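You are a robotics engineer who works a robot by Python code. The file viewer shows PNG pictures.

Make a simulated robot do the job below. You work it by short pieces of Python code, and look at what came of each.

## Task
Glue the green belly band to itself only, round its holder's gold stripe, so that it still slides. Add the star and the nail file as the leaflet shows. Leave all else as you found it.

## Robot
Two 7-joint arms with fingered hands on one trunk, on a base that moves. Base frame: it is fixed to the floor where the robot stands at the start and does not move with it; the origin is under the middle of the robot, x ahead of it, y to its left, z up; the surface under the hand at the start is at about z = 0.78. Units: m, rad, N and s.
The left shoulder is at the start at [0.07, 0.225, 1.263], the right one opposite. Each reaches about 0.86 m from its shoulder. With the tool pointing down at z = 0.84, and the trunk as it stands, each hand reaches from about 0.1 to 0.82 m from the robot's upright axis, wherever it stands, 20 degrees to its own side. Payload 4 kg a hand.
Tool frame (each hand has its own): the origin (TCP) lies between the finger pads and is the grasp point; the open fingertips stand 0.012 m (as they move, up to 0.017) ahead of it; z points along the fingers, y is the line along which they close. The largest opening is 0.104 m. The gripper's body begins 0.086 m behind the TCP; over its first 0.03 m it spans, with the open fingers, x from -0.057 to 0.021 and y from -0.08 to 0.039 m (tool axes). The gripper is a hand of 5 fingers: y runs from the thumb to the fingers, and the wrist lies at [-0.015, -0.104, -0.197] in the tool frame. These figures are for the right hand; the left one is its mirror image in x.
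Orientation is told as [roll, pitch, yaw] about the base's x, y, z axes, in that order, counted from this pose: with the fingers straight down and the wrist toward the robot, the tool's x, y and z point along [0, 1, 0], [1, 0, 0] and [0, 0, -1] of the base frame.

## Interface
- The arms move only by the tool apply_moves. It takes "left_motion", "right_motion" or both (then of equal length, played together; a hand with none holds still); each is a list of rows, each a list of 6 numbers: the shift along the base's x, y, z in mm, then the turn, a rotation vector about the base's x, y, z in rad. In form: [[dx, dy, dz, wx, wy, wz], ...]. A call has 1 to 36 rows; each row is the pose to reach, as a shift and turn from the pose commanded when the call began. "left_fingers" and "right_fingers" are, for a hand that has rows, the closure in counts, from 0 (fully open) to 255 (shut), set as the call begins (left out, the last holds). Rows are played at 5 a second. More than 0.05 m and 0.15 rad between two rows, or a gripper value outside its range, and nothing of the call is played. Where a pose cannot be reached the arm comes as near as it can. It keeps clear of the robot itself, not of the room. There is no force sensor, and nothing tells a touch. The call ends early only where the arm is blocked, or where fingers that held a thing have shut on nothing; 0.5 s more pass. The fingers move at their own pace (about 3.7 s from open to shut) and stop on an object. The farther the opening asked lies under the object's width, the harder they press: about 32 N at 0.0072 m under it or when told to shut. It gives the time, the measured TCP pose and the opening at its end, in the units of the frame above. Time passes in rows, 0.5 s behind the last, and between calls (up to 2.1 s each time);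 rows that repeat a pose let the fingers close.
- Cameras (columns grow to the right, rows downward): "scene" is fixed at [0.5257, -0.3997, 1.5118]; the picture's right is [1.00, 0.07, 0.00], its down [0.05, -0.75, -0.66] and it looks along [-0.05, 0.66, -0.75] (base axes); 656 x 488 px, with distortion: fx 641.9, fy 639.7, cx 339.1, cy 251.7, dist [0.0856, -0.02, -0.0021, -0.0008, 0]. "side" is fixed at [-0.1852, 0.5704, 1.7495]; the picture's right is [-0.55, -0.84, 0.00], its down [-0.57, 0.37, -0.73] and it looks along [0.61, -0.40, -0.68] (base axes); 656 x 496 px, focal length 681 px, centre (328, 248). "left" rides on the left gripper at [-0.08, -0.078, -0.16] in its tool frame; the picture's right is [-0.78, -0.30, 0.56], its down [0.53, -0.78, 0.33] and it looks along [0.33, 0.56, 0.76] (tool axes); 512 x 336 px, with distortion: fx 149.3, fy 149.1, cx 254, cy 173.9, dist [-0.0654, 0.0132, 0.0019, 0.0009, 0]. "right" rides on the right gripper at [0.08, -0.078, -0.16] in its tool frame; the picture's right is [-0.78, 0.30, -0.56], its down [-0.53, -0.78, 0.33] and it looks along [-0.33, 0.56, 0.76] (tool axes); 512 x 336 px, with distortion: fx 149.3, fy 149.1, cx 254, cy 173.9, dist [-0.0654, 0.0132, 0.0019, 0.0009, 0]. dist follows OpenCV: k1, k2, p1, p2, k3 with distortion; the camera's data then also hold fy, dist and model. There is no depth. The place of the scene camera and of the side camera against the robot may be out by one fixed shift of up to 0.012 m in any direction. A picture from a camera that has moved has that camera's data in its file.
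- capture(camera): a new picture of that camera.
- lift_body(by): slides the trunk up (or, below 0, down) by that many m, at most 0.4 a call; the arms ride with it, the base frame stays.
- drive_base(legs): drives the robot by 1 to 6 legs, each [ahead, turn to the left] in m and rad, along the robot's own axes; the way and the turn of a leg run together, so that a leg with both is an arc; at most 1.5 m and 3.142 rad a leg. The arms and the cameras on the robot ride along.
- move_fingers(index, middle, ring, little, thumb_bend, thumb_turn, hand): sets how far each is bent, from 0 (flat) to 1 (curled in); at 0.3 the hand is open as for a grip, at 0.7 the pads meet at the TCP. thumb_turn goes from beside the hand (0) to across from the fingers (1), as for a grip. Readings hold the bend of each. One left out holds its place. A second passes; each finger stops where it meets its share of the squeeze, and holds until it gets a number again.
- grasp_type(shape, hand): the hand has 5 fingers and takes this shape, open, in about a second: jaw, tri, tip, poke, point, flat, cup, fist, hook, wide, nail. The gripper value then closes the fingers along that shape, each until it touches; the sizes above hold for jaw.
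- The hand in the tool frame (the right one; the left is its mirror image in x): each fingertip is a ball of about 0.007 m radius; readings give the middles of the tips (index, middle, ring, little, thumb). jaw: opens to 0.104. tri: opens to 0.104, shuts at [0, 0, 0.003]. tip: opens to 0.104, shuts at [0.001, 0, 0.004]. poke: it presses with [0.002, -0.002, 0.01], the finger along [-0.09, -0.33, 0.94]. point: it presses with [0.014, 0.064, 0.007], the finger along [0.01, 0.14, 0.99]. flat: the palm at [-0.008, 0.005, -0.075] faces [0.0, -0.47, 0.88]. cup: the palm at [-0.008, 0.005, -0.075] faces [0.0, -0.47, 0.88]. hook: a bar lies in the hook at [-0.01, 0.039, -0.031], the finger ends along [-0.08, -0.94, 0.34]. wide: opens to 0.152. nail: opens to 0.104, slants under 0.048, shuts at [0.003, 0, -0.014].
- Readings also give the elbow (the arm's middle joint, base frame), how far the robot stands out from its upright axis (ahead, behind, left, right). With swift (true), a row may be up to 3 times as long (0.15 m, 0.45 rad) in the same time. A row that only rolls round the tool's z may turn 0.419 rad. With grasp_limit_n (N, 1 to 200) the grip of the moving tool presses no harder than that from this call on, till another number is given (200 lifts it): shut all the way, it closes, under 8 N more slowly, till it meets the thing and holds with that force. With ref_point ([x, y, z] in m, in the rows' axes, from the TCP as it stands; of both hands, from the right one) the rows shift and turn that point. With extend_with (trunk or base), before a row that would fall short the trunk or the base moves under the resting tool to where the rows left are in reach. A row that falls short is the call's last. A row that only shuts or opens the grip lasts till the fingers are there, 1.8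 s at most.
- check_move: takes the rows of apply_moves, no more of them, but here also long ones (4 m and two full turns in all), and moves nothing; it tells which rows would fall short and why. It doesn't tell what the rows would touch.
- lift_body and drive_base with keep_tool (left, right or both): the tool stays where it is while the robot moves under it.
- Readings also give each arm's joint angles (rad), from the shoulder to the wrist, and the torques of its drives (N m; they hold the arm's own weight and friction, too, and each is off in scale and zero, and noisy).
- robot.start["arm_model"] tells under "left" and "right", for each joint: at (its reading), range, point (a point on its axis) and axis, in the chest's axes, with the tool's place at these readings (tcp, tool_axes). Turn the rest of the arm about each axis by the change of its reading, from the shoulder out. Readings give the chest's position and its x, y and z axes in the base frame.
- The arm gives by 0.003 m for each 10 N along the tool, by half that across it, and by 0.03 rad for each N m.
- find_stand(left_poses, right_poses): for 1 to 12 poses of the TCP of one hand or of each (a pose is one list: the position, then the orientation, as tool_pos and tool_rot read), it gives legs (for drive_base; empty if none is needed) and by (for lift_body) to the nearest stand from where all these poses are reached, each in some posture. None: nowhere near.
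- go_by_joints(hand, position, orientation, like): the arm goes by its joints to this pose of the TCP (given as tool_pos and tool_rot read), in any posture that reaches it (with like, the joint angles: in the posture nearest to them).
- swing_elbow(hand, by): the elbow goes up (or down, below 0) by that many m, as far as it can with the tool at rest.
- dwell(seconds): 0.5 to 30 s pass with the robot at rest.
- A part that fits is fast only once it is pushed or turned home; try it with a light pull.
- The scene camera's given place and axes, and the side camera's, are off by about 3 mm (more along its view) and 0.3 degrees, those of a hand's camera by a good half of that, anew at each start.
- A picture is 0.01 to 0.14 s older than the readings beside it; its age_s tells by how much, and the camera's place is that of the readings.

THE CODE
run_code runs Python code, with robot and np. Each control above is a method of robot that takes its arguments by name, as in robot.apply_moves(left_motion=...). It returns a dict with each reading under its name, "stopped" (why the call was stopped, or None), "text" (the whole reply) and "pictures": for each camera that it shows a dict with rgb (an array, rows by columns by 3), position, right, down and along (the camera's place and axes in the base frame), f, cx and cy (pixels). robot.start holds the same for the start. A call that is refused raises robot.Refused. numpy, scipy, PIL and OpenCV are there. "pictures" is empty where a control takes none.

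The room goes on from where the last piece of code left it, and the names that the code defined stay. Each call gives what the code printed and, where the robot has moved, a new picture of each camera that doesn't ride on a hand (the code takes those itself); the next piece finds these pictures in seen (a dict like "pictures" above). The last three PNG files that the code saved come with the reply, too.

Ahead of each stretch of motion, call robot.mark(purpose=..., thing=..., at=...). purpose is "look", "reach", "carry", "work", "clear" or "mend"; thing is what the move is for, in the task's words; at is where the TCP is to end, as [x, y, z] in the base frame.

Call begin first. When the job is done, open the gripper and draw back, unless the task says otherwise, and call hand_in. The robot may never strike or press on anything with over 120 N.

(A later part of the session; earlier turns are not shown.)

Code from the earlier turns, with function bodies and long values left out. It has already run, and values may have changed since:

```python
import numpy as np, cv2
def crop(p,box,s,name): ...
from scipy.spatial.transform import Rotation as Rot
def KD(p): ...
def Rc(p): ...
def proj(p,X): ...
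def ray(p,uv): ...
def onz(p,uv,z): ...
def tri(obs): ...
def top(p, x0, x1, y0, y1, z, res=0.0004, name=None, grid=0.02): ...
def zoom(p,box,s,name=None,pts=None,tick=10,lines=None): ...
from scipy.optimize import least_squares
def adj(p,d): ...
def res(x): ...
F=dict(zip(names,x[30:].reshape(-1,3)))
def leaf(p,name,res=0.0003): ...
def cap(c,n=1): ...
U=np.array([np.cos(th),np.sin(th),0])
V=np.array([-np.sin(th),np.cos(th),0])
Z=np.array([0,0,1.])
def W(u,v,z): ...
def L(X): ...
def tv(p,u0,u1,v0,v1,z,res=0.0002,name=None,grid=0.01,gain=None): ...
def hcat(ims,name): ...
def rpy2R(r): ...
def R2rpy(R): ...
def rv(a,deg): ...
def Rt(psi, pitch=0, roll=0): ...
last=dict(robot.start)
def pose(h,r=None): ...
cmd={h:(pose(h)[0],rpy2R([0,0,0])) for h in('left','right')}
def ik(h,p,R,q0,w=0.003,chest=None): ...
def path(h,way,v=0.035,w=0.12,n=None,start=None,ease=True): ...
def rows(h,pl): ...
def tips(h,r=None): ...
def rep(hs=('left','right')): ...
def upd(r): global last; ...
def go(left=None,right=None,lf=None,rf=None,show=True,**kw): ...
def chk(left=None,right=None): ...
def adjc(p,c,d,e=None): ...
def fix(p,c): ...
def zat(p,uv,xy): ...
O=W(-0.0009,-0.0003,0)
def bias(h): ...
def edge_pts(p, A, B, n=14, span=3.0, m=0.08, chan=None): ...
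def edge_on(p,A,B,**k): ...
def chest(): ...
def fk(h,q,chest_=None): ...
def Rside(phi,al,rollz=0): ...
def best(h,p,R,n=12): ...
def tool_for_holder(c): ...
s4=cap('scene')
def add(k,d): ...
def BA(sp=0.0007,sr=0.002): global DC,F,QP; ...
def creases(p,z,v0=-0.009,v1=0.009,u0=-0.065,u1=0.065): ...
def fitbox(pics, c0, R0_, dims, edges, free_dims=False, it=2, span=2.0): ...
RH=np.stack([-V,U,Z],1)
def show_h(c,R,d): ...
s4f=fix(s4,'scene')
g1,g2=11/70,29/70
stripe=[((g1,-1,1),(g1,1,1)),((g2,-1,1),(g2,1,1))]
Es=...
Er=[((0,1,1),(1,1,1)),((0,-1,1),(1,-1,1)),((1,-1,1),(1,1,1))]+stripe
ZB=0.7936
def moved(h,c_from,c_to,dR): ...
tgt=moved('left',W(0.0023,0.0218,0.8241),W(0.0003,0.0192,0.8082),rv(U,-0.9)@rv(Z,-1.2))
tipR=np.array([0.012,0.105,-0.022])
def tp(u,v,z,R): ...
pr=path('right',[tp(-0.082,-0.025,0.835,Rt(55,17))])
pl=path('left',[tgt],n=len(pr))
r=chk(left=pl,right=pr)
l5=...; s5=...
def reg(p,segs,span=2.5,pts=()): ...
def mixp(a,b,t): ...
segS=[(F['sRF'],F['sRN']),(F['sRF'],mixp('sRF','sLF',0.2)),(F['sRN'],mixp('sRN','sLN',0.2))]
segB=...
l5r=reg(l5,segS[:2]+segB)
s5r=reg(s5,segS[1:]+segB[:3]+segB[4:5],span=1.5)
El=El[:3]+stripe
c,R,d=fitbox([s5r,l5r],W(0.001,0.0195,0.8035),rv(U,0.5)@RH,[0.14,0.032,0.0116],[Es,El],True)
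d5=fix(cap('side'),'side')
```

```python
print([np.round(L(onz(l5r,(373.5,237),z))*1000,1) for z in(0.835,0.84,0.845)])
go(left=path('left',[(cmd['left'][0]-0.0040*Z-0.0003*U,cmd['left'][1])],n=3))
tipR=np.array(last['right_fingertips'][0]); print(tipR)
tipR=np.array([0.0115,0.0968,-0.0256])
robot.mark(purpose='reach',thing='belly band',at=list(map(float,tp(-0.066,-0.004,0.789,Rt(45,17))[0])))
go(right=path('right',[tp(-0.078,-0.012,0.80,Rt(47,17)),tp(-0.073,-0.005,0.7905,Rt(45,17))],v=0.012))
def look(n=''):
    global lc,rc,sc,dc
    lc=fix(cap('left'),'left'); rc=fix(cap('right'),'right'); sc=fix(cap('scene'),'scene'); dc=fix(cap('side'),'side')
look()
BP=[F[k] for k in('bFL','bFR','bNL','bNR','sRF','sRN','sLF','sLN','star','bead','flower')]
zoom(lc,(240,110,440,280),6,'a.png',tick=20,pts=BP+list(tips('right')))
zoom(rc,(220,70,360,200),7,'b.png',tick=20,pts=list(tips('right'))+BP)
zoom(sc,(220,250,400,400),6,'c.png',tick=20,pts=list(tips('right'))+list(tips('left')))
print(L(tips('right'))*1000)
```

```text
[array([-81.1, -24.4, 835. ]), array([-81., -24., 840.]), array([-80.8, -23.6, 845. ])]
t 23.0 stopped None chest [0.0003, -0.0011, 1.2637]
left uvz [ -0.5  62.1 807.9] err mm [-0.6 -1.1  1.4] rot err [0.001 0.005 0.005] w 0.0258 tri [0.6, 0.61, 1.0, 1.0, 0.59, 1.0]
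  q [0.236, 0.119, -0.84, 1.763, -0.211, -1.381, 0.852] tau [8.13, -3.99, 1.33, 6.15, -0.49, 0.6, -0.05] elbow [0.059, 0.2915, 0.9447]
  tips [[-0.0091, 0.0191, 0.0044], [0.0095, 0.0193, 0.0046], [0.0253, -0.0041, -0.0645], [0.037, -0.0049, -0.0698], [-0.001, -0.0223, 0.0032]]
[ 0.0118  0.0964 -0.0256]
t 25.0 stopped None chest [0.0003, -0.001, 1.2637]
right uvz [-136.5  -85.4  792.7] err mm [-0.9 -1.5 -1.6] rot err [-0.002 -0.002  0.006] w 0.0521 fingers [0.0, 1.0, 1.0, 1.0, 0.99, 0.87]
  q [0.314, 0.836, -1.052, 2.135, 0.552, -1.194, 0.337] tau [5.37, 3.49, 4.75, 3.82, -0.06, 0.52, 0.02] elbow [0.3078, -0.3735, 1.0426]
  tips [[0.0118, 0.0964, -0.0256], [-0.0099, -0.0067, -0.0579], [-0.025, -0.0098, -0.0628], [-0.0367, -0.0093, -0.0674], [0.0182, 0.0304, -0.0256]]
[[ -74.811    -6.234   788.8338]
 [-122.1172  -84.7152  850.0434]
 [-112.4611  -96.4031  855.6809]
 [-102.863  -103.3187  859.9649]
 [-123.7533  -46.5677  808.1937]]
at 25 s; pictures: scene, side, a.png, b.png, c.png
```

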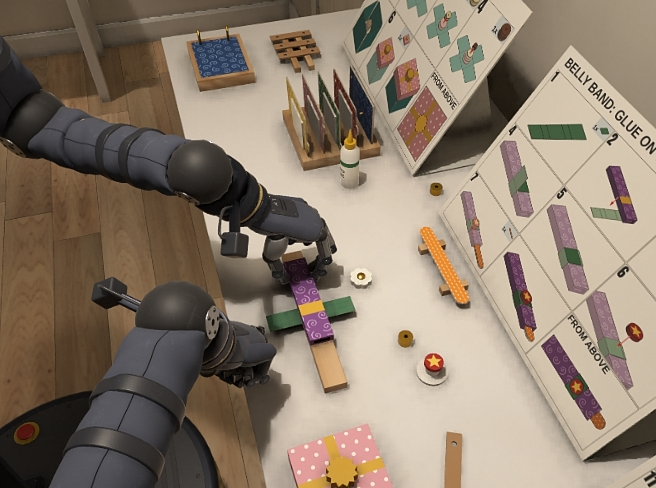

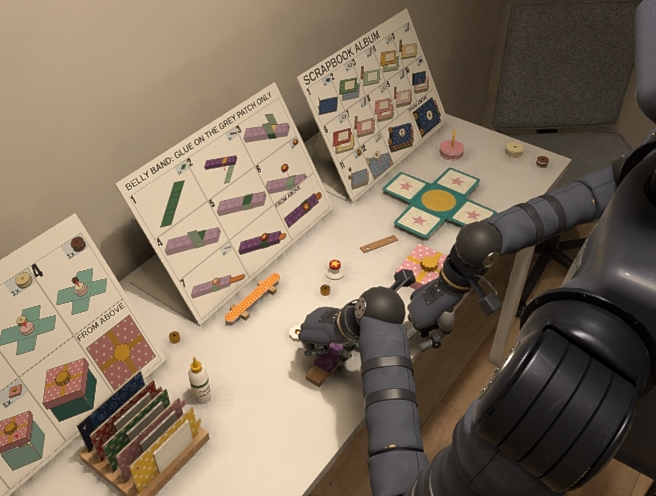

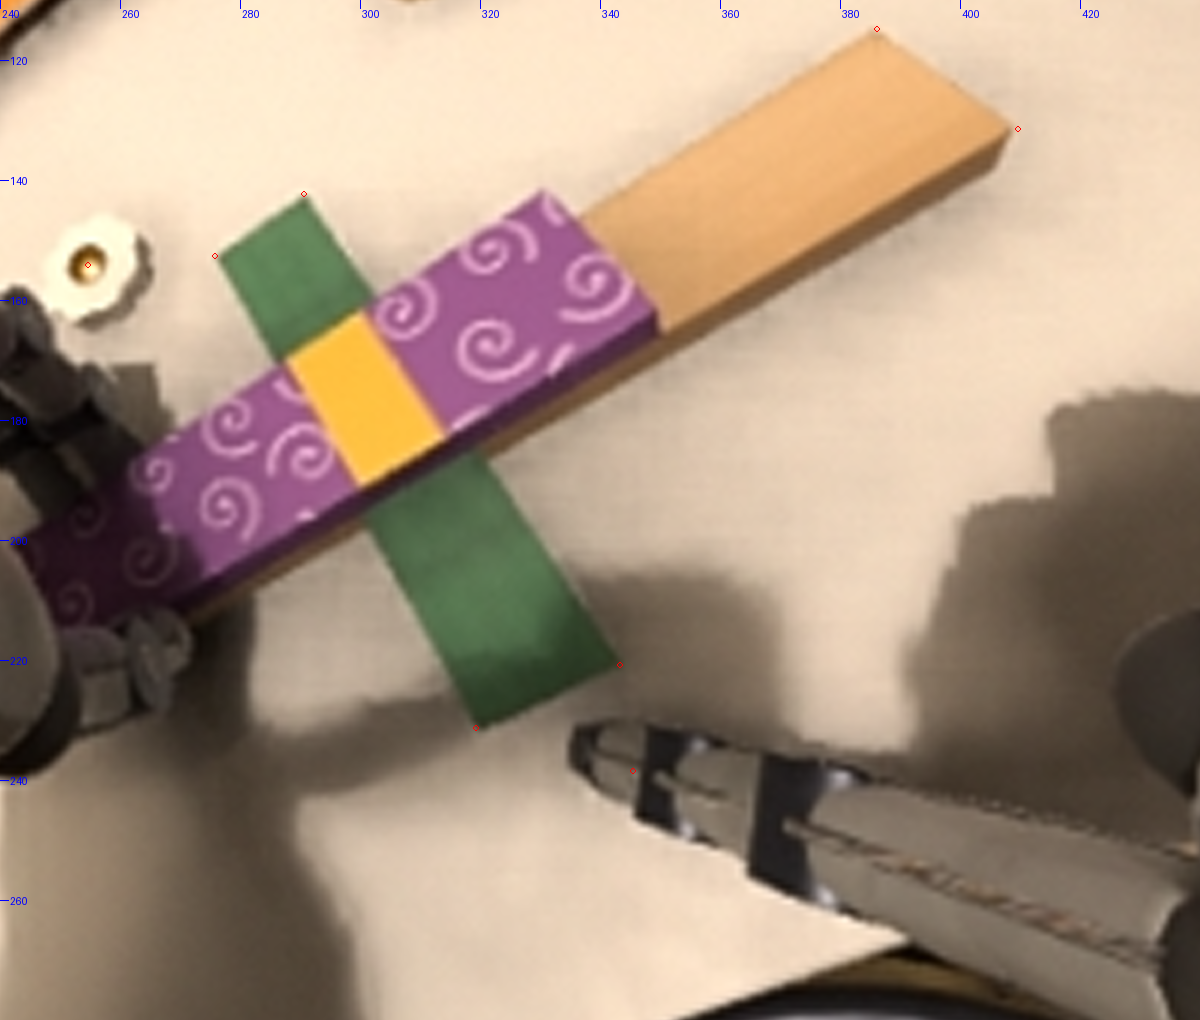

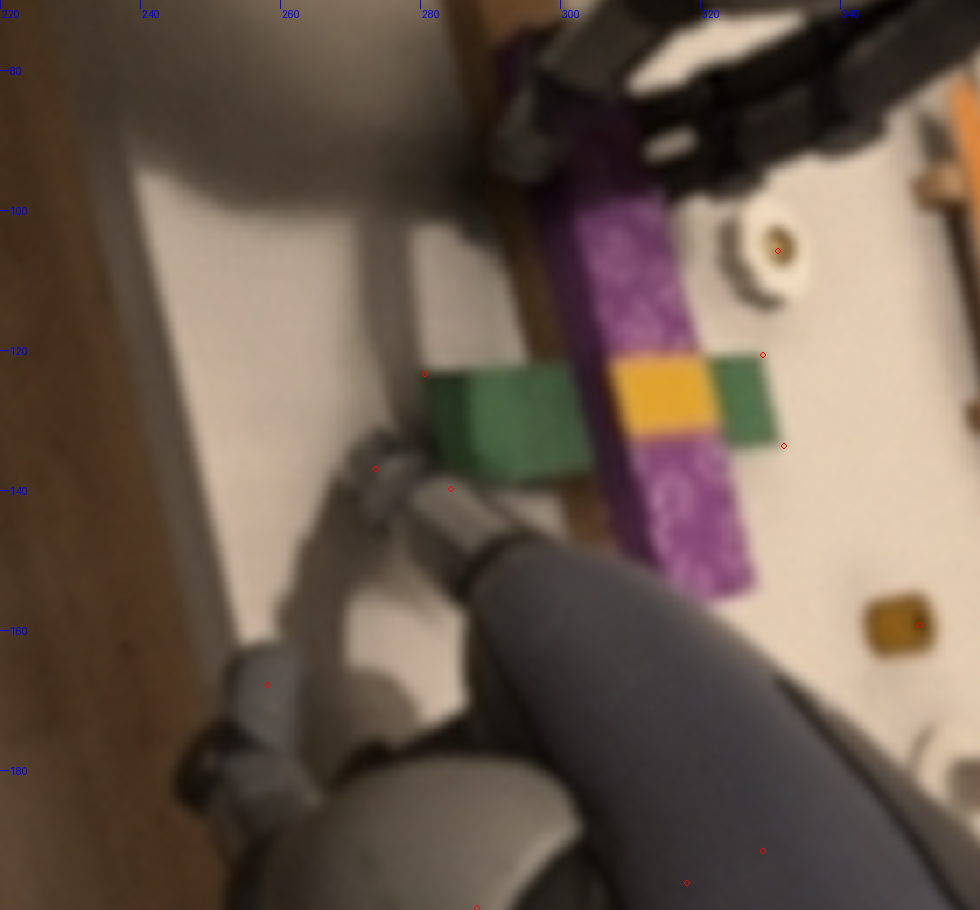

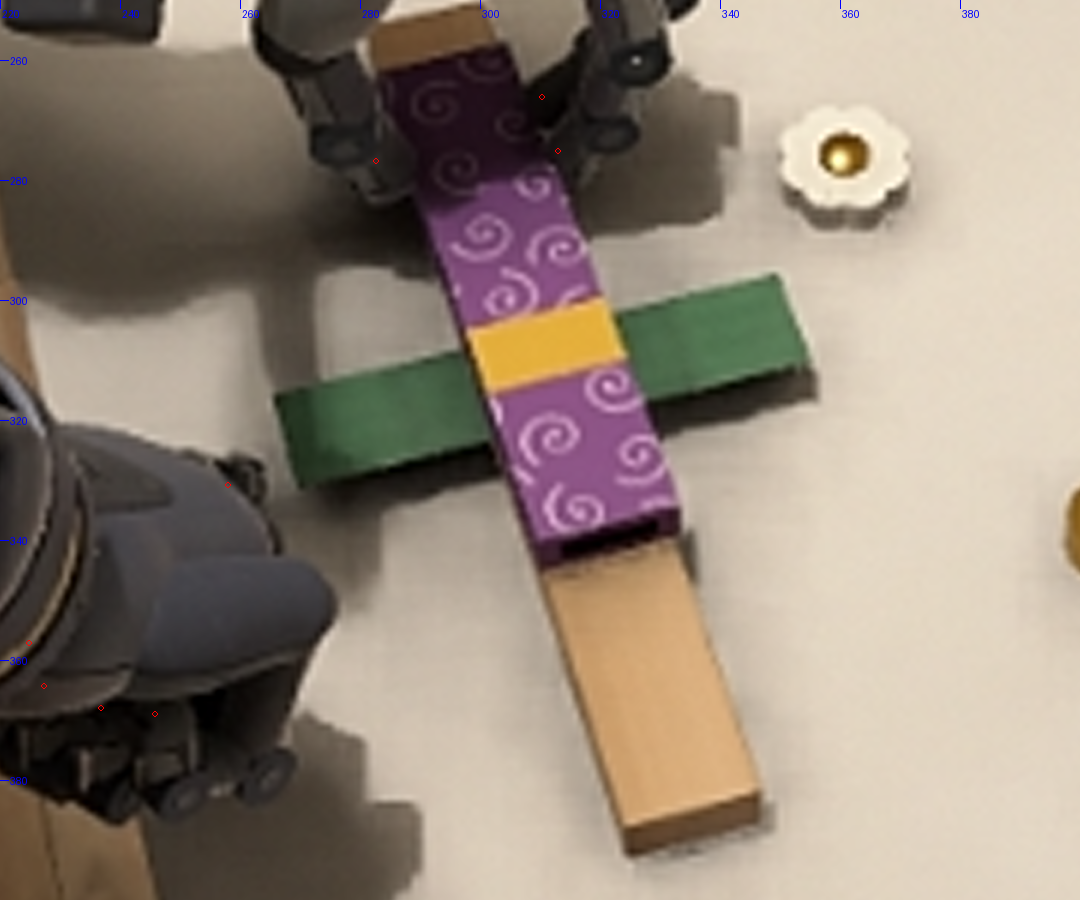

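```python
lcr=reg(lc,segS[:2]+segB)
c,R,d=fitbox([sc,lcr],W(0.0,0.019,0.7995),RH,[0.14,0.032,0.0116],[Es,El],True); show_h(c,R,d)
for nm,uv in(('nail',(334.6,234.3)),('nailcorner',(336,230.8)),('ballL',(345,229.8)),('ballR',(343,243.2))): print(nm,L(onz(lcr,uv,0.7895))*1000)
print(L(tri([(lcr,(334.6,234.3)),(sc,(262.0,326.0))])[0])*1000,tri([(lcr,(334.6,234.3)),(sc,(262.0,326.0))])[1])
hcat([tv(lcr,-0.1,0.07,-0.06,0.04,0.7895,0.0002),tv(sc,-0.1,0.07,-0.06,0.04,0.7895,0.0002)],'a.png')
```

```text
reg [ 0.0001  0.0003 -0.0001  0.0005  0.0004 -0.0037] 64 0.7907502102716567
rms px 0.3362219790747058 156
centre [  0.2  18.9 799.4] dims [140.9635  31.8624  11.5983] rot deg about U,V,Z [-0.674  -0.4783  0.8238]
nail [-67.3157   1.0218 789.5   ]
nailcorner [-64.9515  -1.9883 789.5   ]
ballL [-67.5572 -10.0119 789.5   ]
ballR [-77.4755  -1.5376 789.5   ]
[-67.5268   1.2416 786.8669] [array([0.2, 0.3]), array([ 0.3, -0.1])]
at 25 s; pictures: a.png
```

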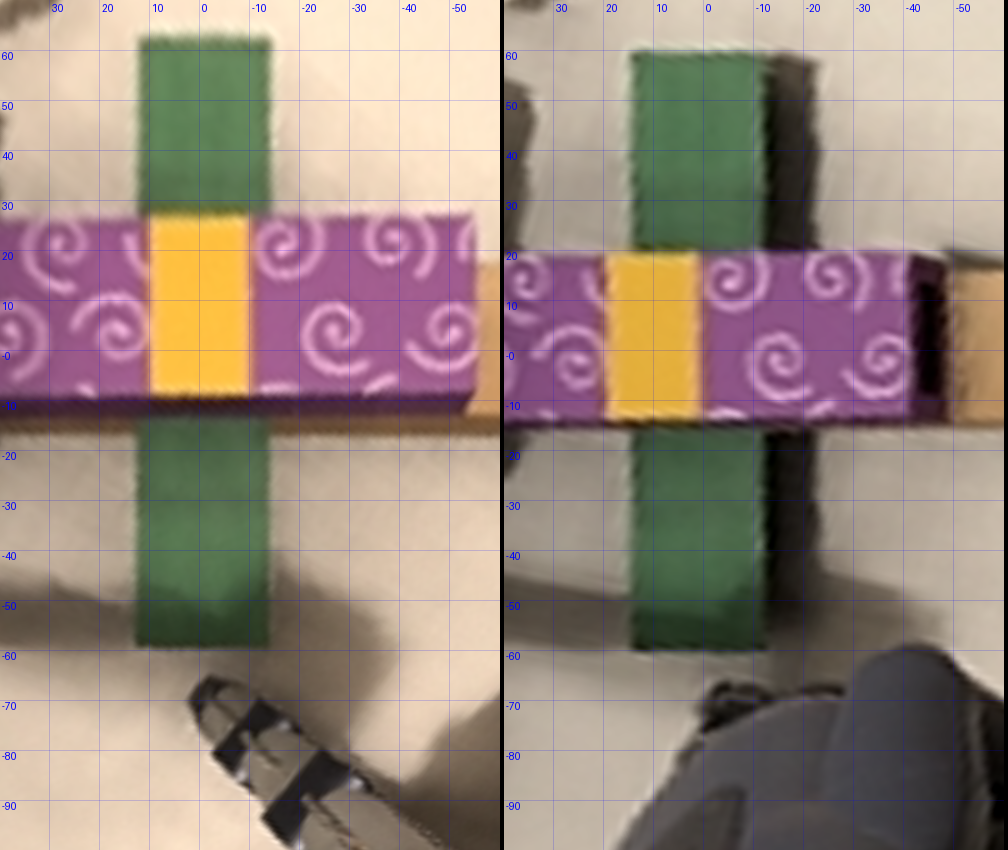

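```python
ZH=0.7934
def ballpos(s,thd,Lf,uh):
    t=np.radians(thd); er=np.array([s*np.cos(t),np.sin(t)]); en=np.array([s*np.sin(t),-np.cos(t)]); H=np.array([uh,ZH])
    if thd<=55:
        k=0.004*thd/55; a=np.radians(55)
        return H+Lf*er+np.array([s*0.0059,-0.0036])-k*np.array([s*np.cos(a),np.sin(a)])
    f=(thd-55)/35
    return H+(Lf-0.004-0.016*min(f,1))*er+(0.0072+0.0008*min(f,1))*en
robot.mark(purpose='work',thing='belly band',at=list(map(float,tp(-0.0245,-0.003,0.816,Rt(70,17))[0])))
pl=[tp(-0.070,-0.0045,0.790,Rt(45,17)),tp(-0.0668,-0.004,0.790,Rt(45,17))]
for t in(2,7,14,22,31,40,48,55):
    u,z=ballpos(-1,t,0.0432,-0.0165); pl.append(tp(u,-0.003,z,Rt(45,17)))
go(right=pl)
def view():
    look()
    zoom(lc,(240,110,440,280),6,'a.png',tick=20,pts=BP+list(tips('right')))
    zoom(rc,(200,60,360,200),7,'b.png',tick=20,pts=list(tips('right'))+BP)
    zoom(sc,(220,250,400,400),6,'c.png',tick=20,pts=list(tips('right'))+list(tips('left')))
    print(L(tips('right')[0])*1000)
view()
```

```text
t 27.5 stopped None chest [0.0004, -0.001, 1.2637]
right uvz [-109.1  -82.2  825.1] err mm [-1.6 -0.3 -0.6] rot err [-0.002 -0.002  0.006] w 0.0521 fingers [0.0, 1.0, 1.0, 1.0, 0.99, 0.87]
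  q [0.403, 0.82, -1.012, 2.14, 0.654, -1.274, 0.307] tau [6.94, 3.19, 5.76, 3.52, -0.02, 0.43, -0.02] elbow [0.3277, -0.3606, 1.0491]
  tips [[0.0118, 0.0964, -0.0256], [-0.0099, -0.0067, -0.0579], [-0.025, -0.0098, -0.0628], [-0.0367, -0.0093, -0.0674], [0.0182, 0.0304, -0.0256]]
[-47.4473  -3.0045 821.2338]
at 27 s; pictures: scene, side, a.png, b.png, c.png
```

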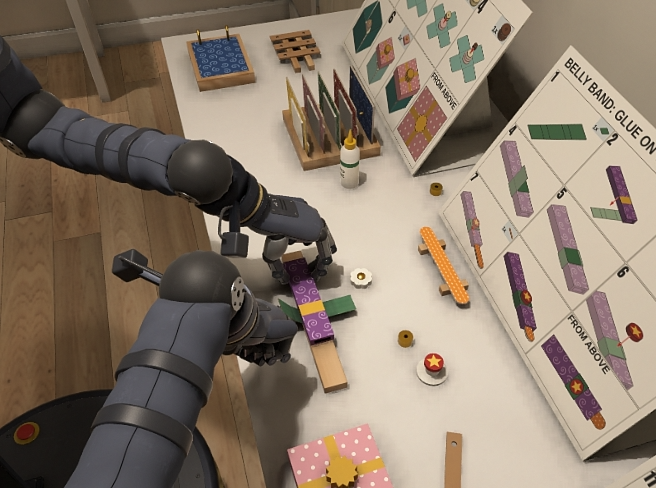

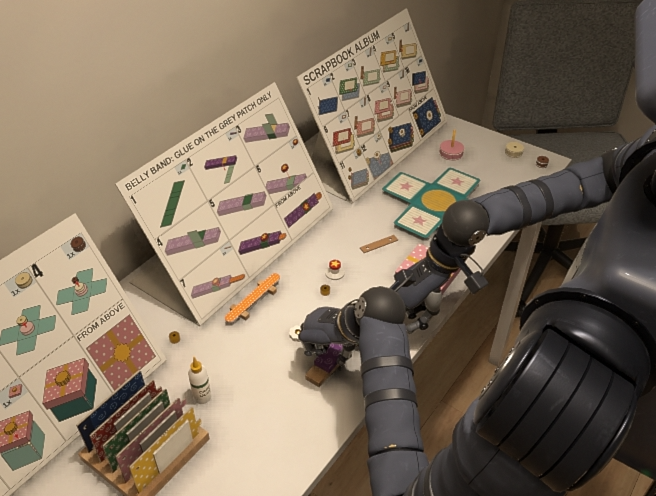

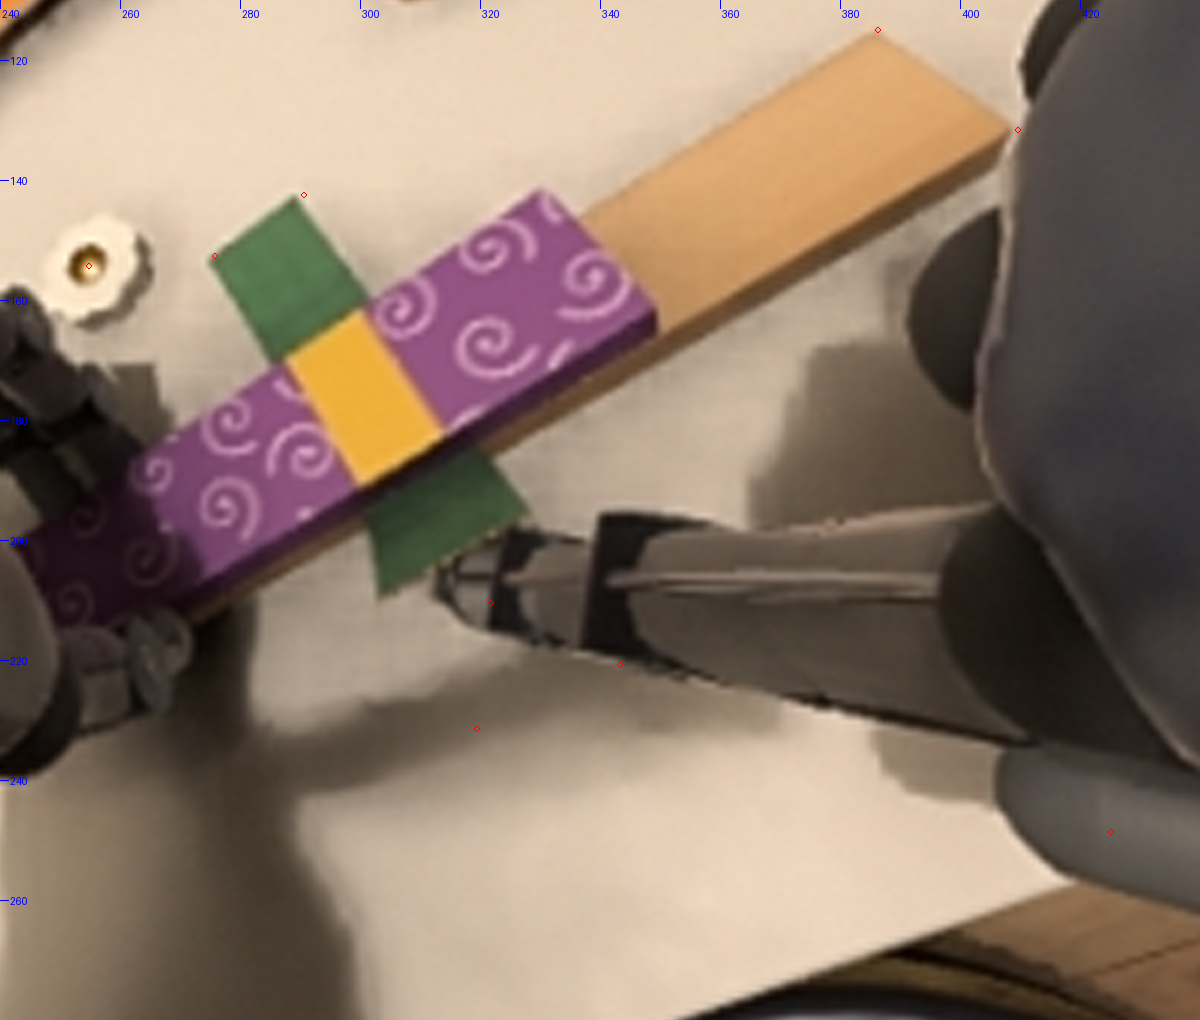

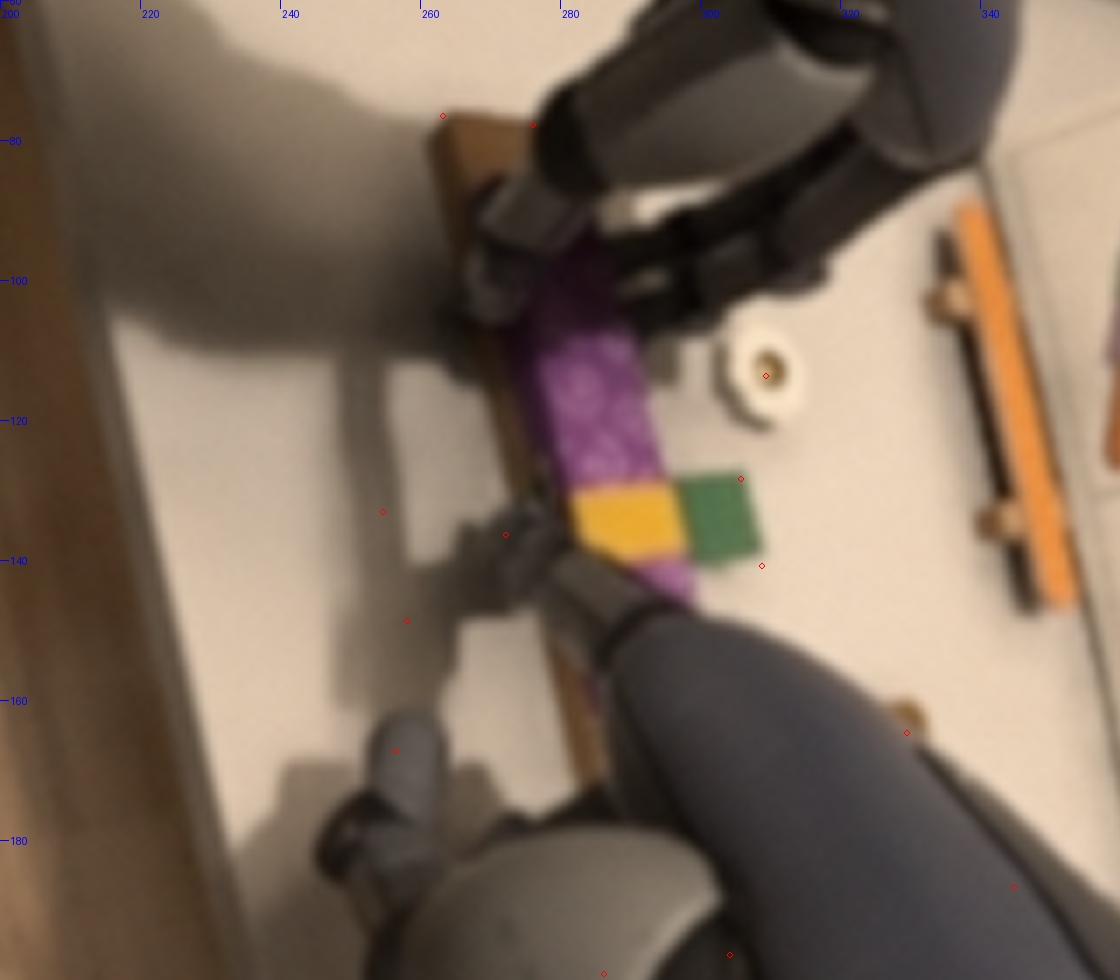

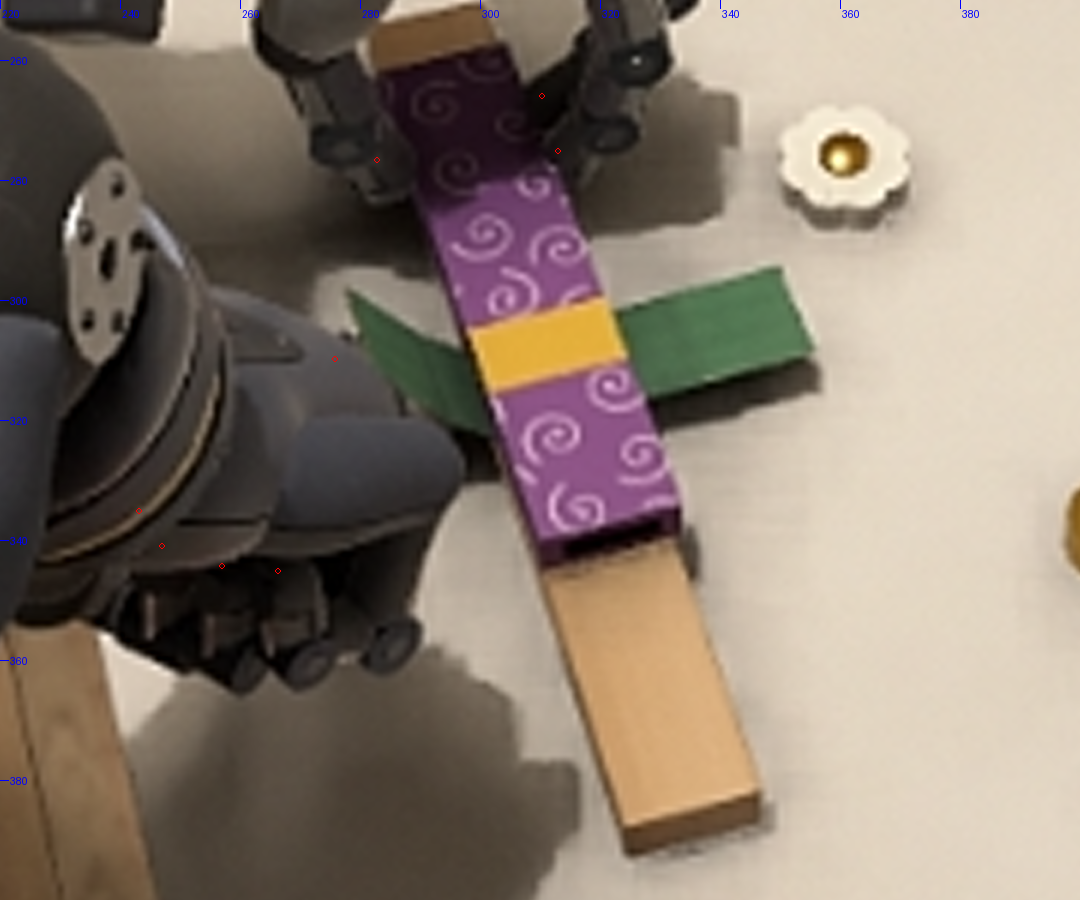

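```python
def onv(p,uv,v):
    d=ray(p,uv); o=np.array(p['position']); return o+d*(v-(o-O)@V)/(d@V)
def onu(p,uv,u):
    d=ray(p,uv); o=np.array(p['position']); return o+d*(u-(o-O)@U)/(d@U)
def T(*a):
    X,e=tri(a); print(np.round(L(X)*1000,1),e); return X
T((lc,(303.2,210.0)),(sc,(277.8,298.0))); T((lc,(274.8,153.0)),(sc,(350.0,294.2))); T((lc,(289.2,142.4)),(sc,(355.9,308.5)))
def bandlines(a1,a2,b1,b2,u0=0.0003,v0=-0.0008,yaw=0,z0=None):
    z0=z0 or ZH; out=[]
    def side(s,t1,t2,l1,l2):
        p0=np.array([s*0.017,0]); p1=p0+l1*np.array([s*np.cos(np.radians(t1)),np.sin(np.radians(t1))]); p2=p1+l2*np.array([s*np.cos(np.radians(t1+t2)),np.sin(np.radians(t1+t2))]); return [p0,p1,p2]
    pr=side(-1,a1,a2,0.0149,0.028)[::-1]+side(1,b1,b2,0.014,0.028); Rz=rv(Z,yaw)
    f=lambda p,v: W(u0,v0,z0)+Rz@(p[0]*U+v*V)+p[1]*Z
    return [[f(p,v) for p in pr] for v in(-0.013,0.013)]+[[f(p,-0.013),f(p,0.013)] for p in pr]
bl=bandlines(33,27,2,0,0.0008,-0.0005,1.2)
zoom(sc,(265,280,365,340),11,'a.png',lines=bl); zoom(lc,(265,135,345,220),11,'b.png',lines=bl)
```

```text
[-40.9  10.8 827. ] [array([0.1, 0.2]), array([ 0.1, -0.1])]
[ 60.   13.4 793.9] [array([0., 0.]), array([ 0., -0.])]
[ 60.5 -12.3 794. ] [array([0.2, 0.1]), array([ 0.1, -0.2])]
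at 27 s; pictures: a.png, b.png
```

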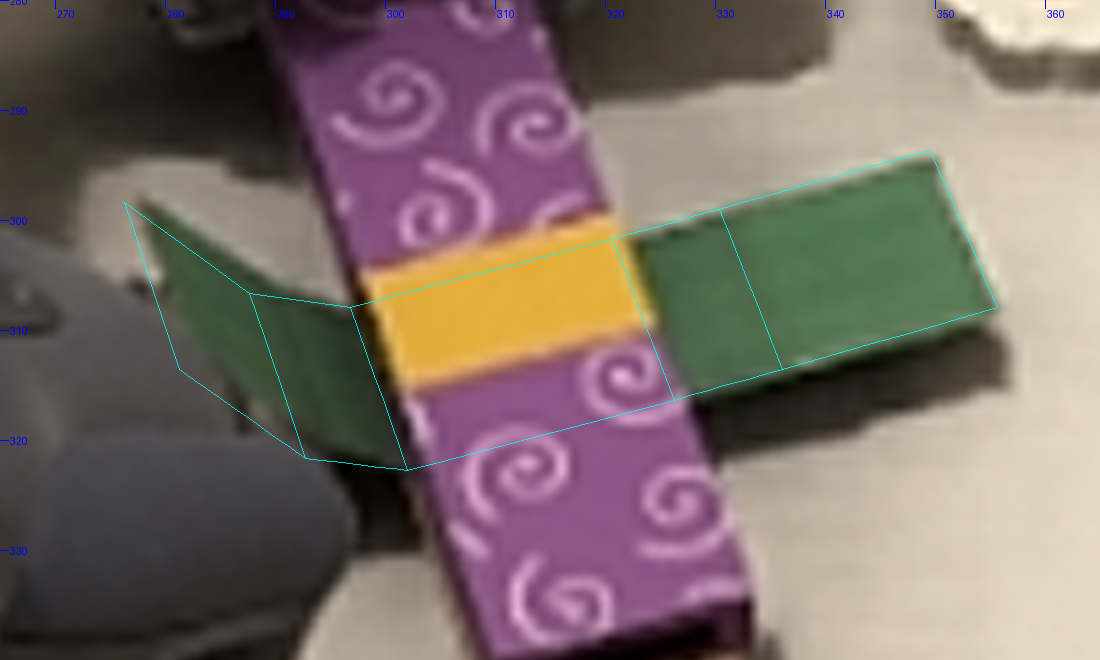

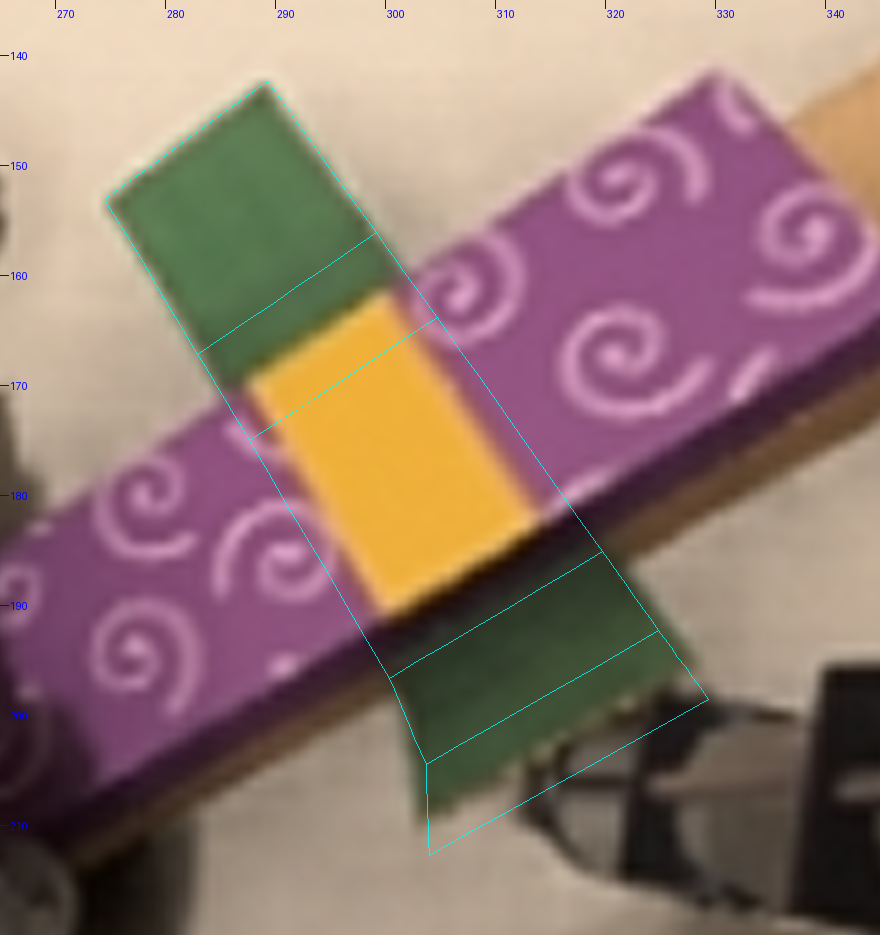

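```python
pts=[(-44.5,818,46),(-41.5,811.5,49),(-38.5,805.5,52),(-35.5,801,55),(-32,799,58),(-28.5,800.5,61),(-26,802.5,64),(-24.3,804,66),(-23.5,804,66)]
go(right=[tp(u/1000,-0.003,z/1000,Rt(ps,17)) for u,z,ps in pts])
view()
```

```text
t 29.8 stopped None chest [0.0003, -0.001, 1.2637]
right uvz [-56.2 -99.3 805.2] err mm [-2.5 -0.3 -2.6] rot err [0.003 0.002 0.003] w 0.0567 fingers [0.0, 1.0, 1.0, 1.0, 0.99, 0.87]
  q [0.555, 0.799, -1.059, 1.89, 0.944, -1.155, -0.234] tau [8.13, 3.66, 7.15, 3.33, 0.13, 0.69, 0.02] elbow [0.354, -0.3435, 1.0594]
  tips [[0.0127, 0.1017, -0.032], [-0.0099, -0.0067, -0.0579], [-0.025, -0.0098, -0.0628], [-0.0367, -0.0093, -0.0674], [0.0182, 0.0304, -0.0256]]
[-24.6957   3.2983 806.3803]
at 30 s; pictures: scene, side, a.png, b.png, c.png
```

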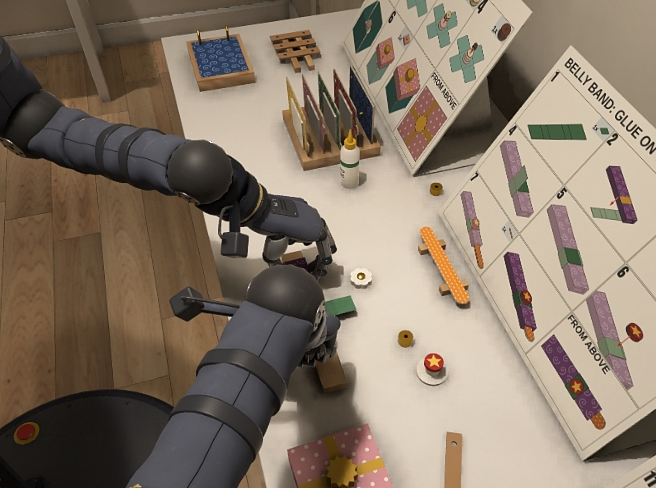

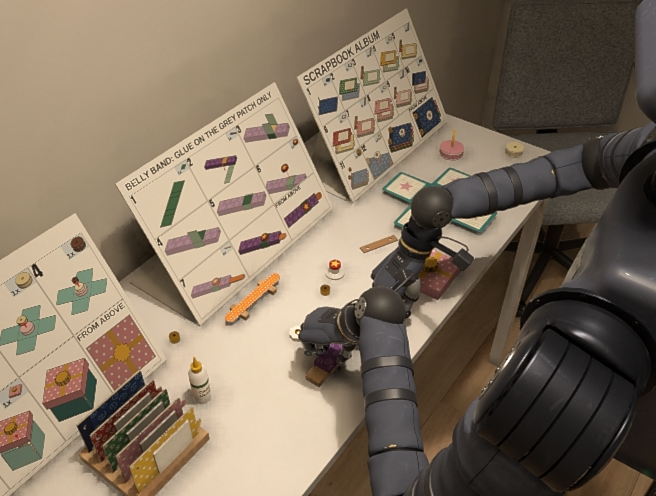

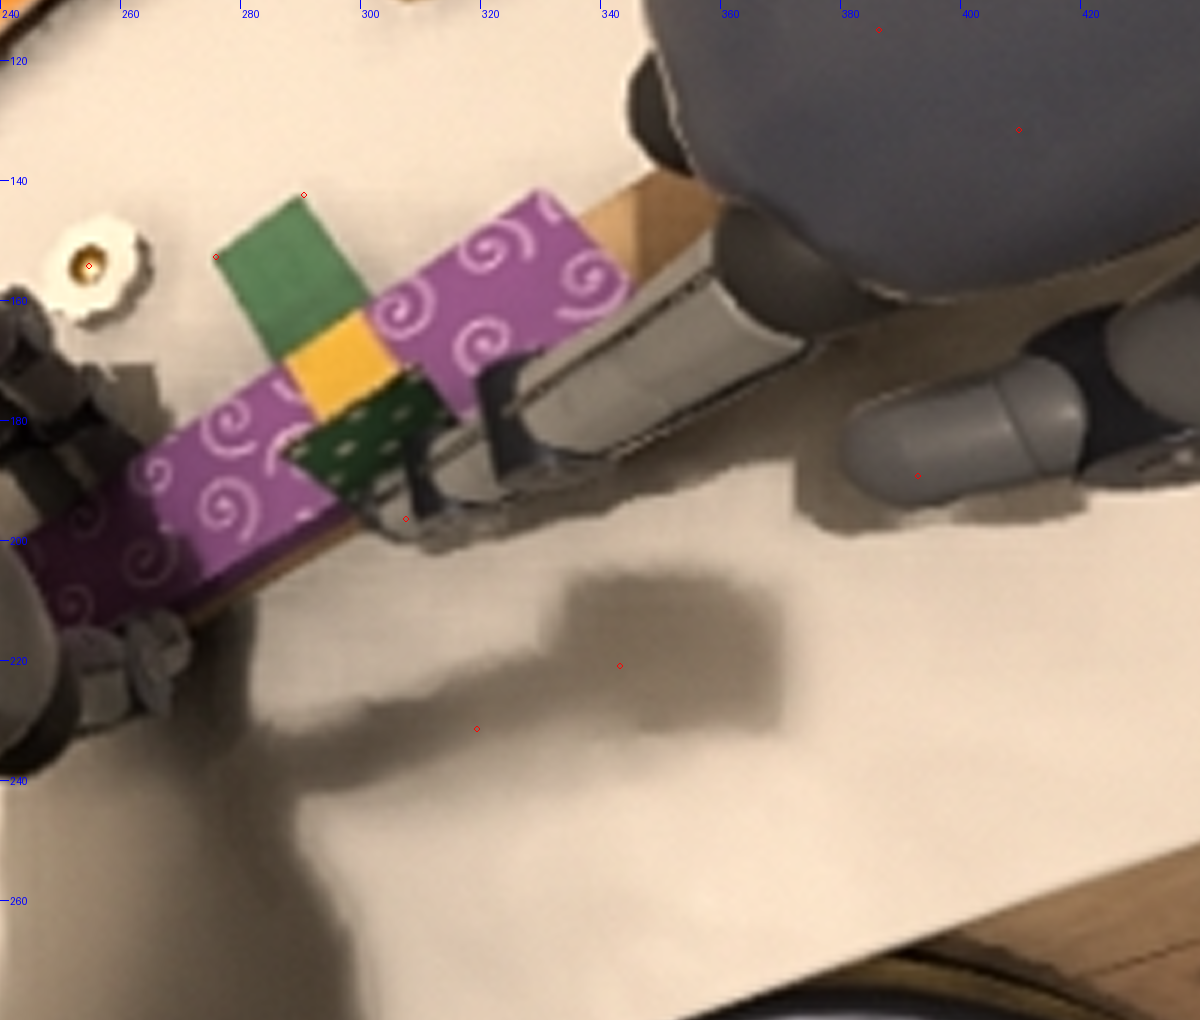

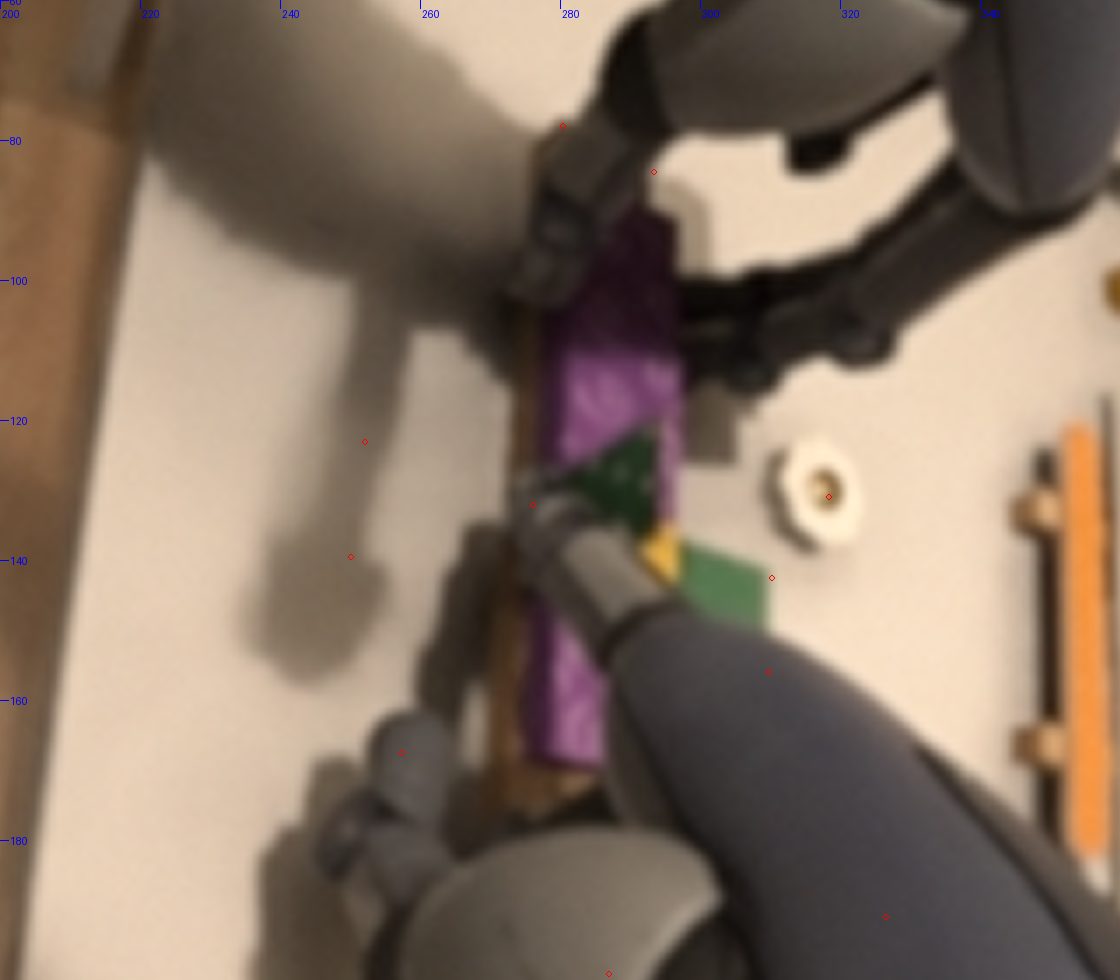

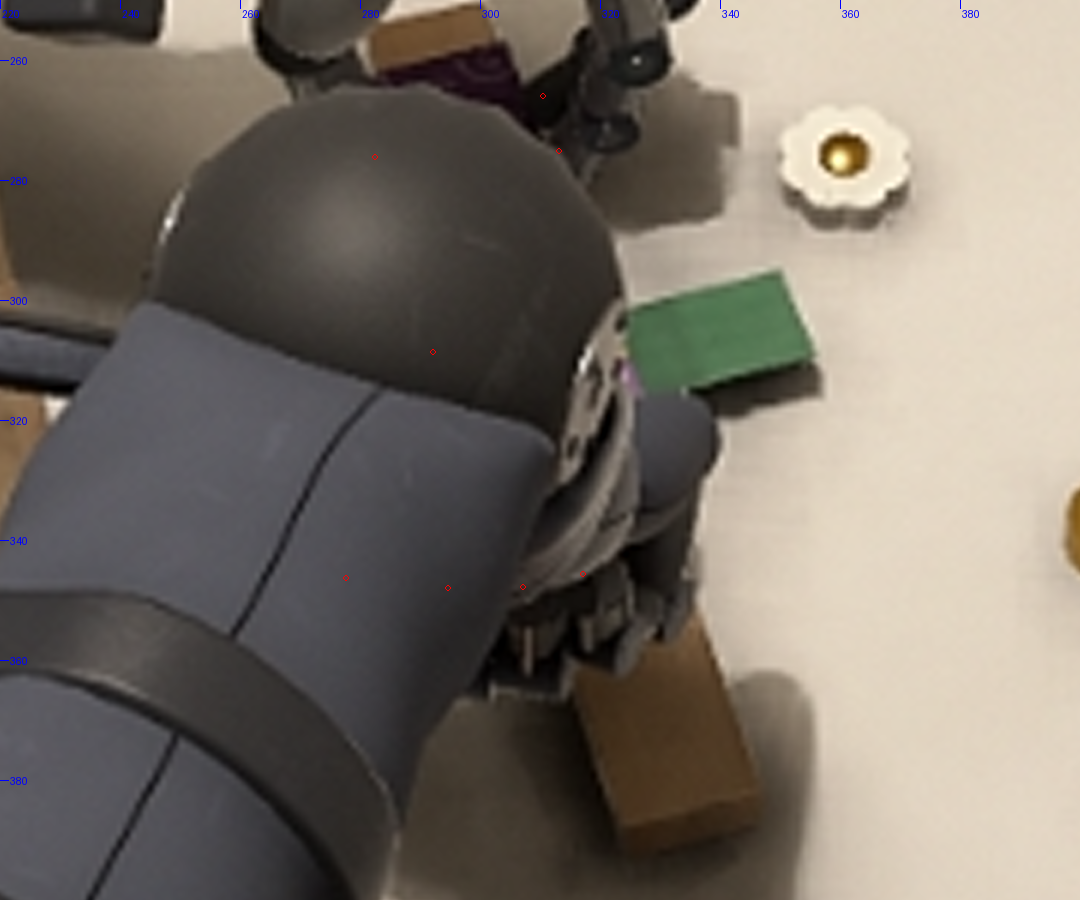

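```python
T((lc,(286.5,185.5)),(rc,(294.5,120.5)))
pr=path('right',[tp(-0.034,-0.015,0.810,Rt(66,17)),tp(-0.025,-0.048,0.832,Rt(76,17)),tp(0.03,-0.05,0.835,Rt(100,17)),tp(0.076,-0.02,0.818,Rt(122,17)),tp(0.078,-0.008,0.797,Rt(128,17))],v=0.02)
r=chk(right=pr)
q=np.array(last['right_joint angles'])
for p,R in pr: q,e=ik('right',p,R,q)
print(q,e)
if 'fall short' not in r['text']:
    robot.mark(purpose='reach',thing='belly band',at=list(map(float,pr[-1][0])))
    go(right=pr); view()
```

```text
[-14.6  12.7 835.2] [array([-0. ,  0.5]), array([0.3, 0.2])]
every row is in reach
right fingertips at the last pose, as now bent (base frame): [[0.521, 0.128, 0.8], [0.616, 0.098, 0.857], [0.625, 0.11, 0.863], [0.629, 0.122, 0.866], [0.578, 0.088, 0.815]]
[ 1.0682  0.1424 -1.148   0.5206  1.3667 -1.4222 -1.9539] 1.3749442324438334e-05
t 33.8 stopped None chest [-0.0004, -0.0001, 1.2613]
right uvz [148.4 -80.7 799.8] err mm [-0.2 -0.9 -1. ] rot err [ 0.     0.001 -0.001] w 0.0515 fingers [0.0, 1.0, 1.0, 1.0, 0.99, 0.87]
  q [1.066, 0.155, -1.154, 0.543, 1.374, -1.424, -1.944] tau [14.44, 0.14, 4.24, 2.62, 0.54, -0.32, -0.07] elbow [0.4313, -0.1083, 1.11]
  tips [[0.0122, 0.0967, -0.025], [-0.0099, -0.0067, -0.0579], [-0.025, -0.0098, -0.0628], [-0.0367, -0.0093, -0.0674], [0.0182, 0.0304, -0.0256]]
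[ 77.4383  -9.5016 795.5057]
at 34 s; pictures: scene, side, a.png, b.png, c.png
```

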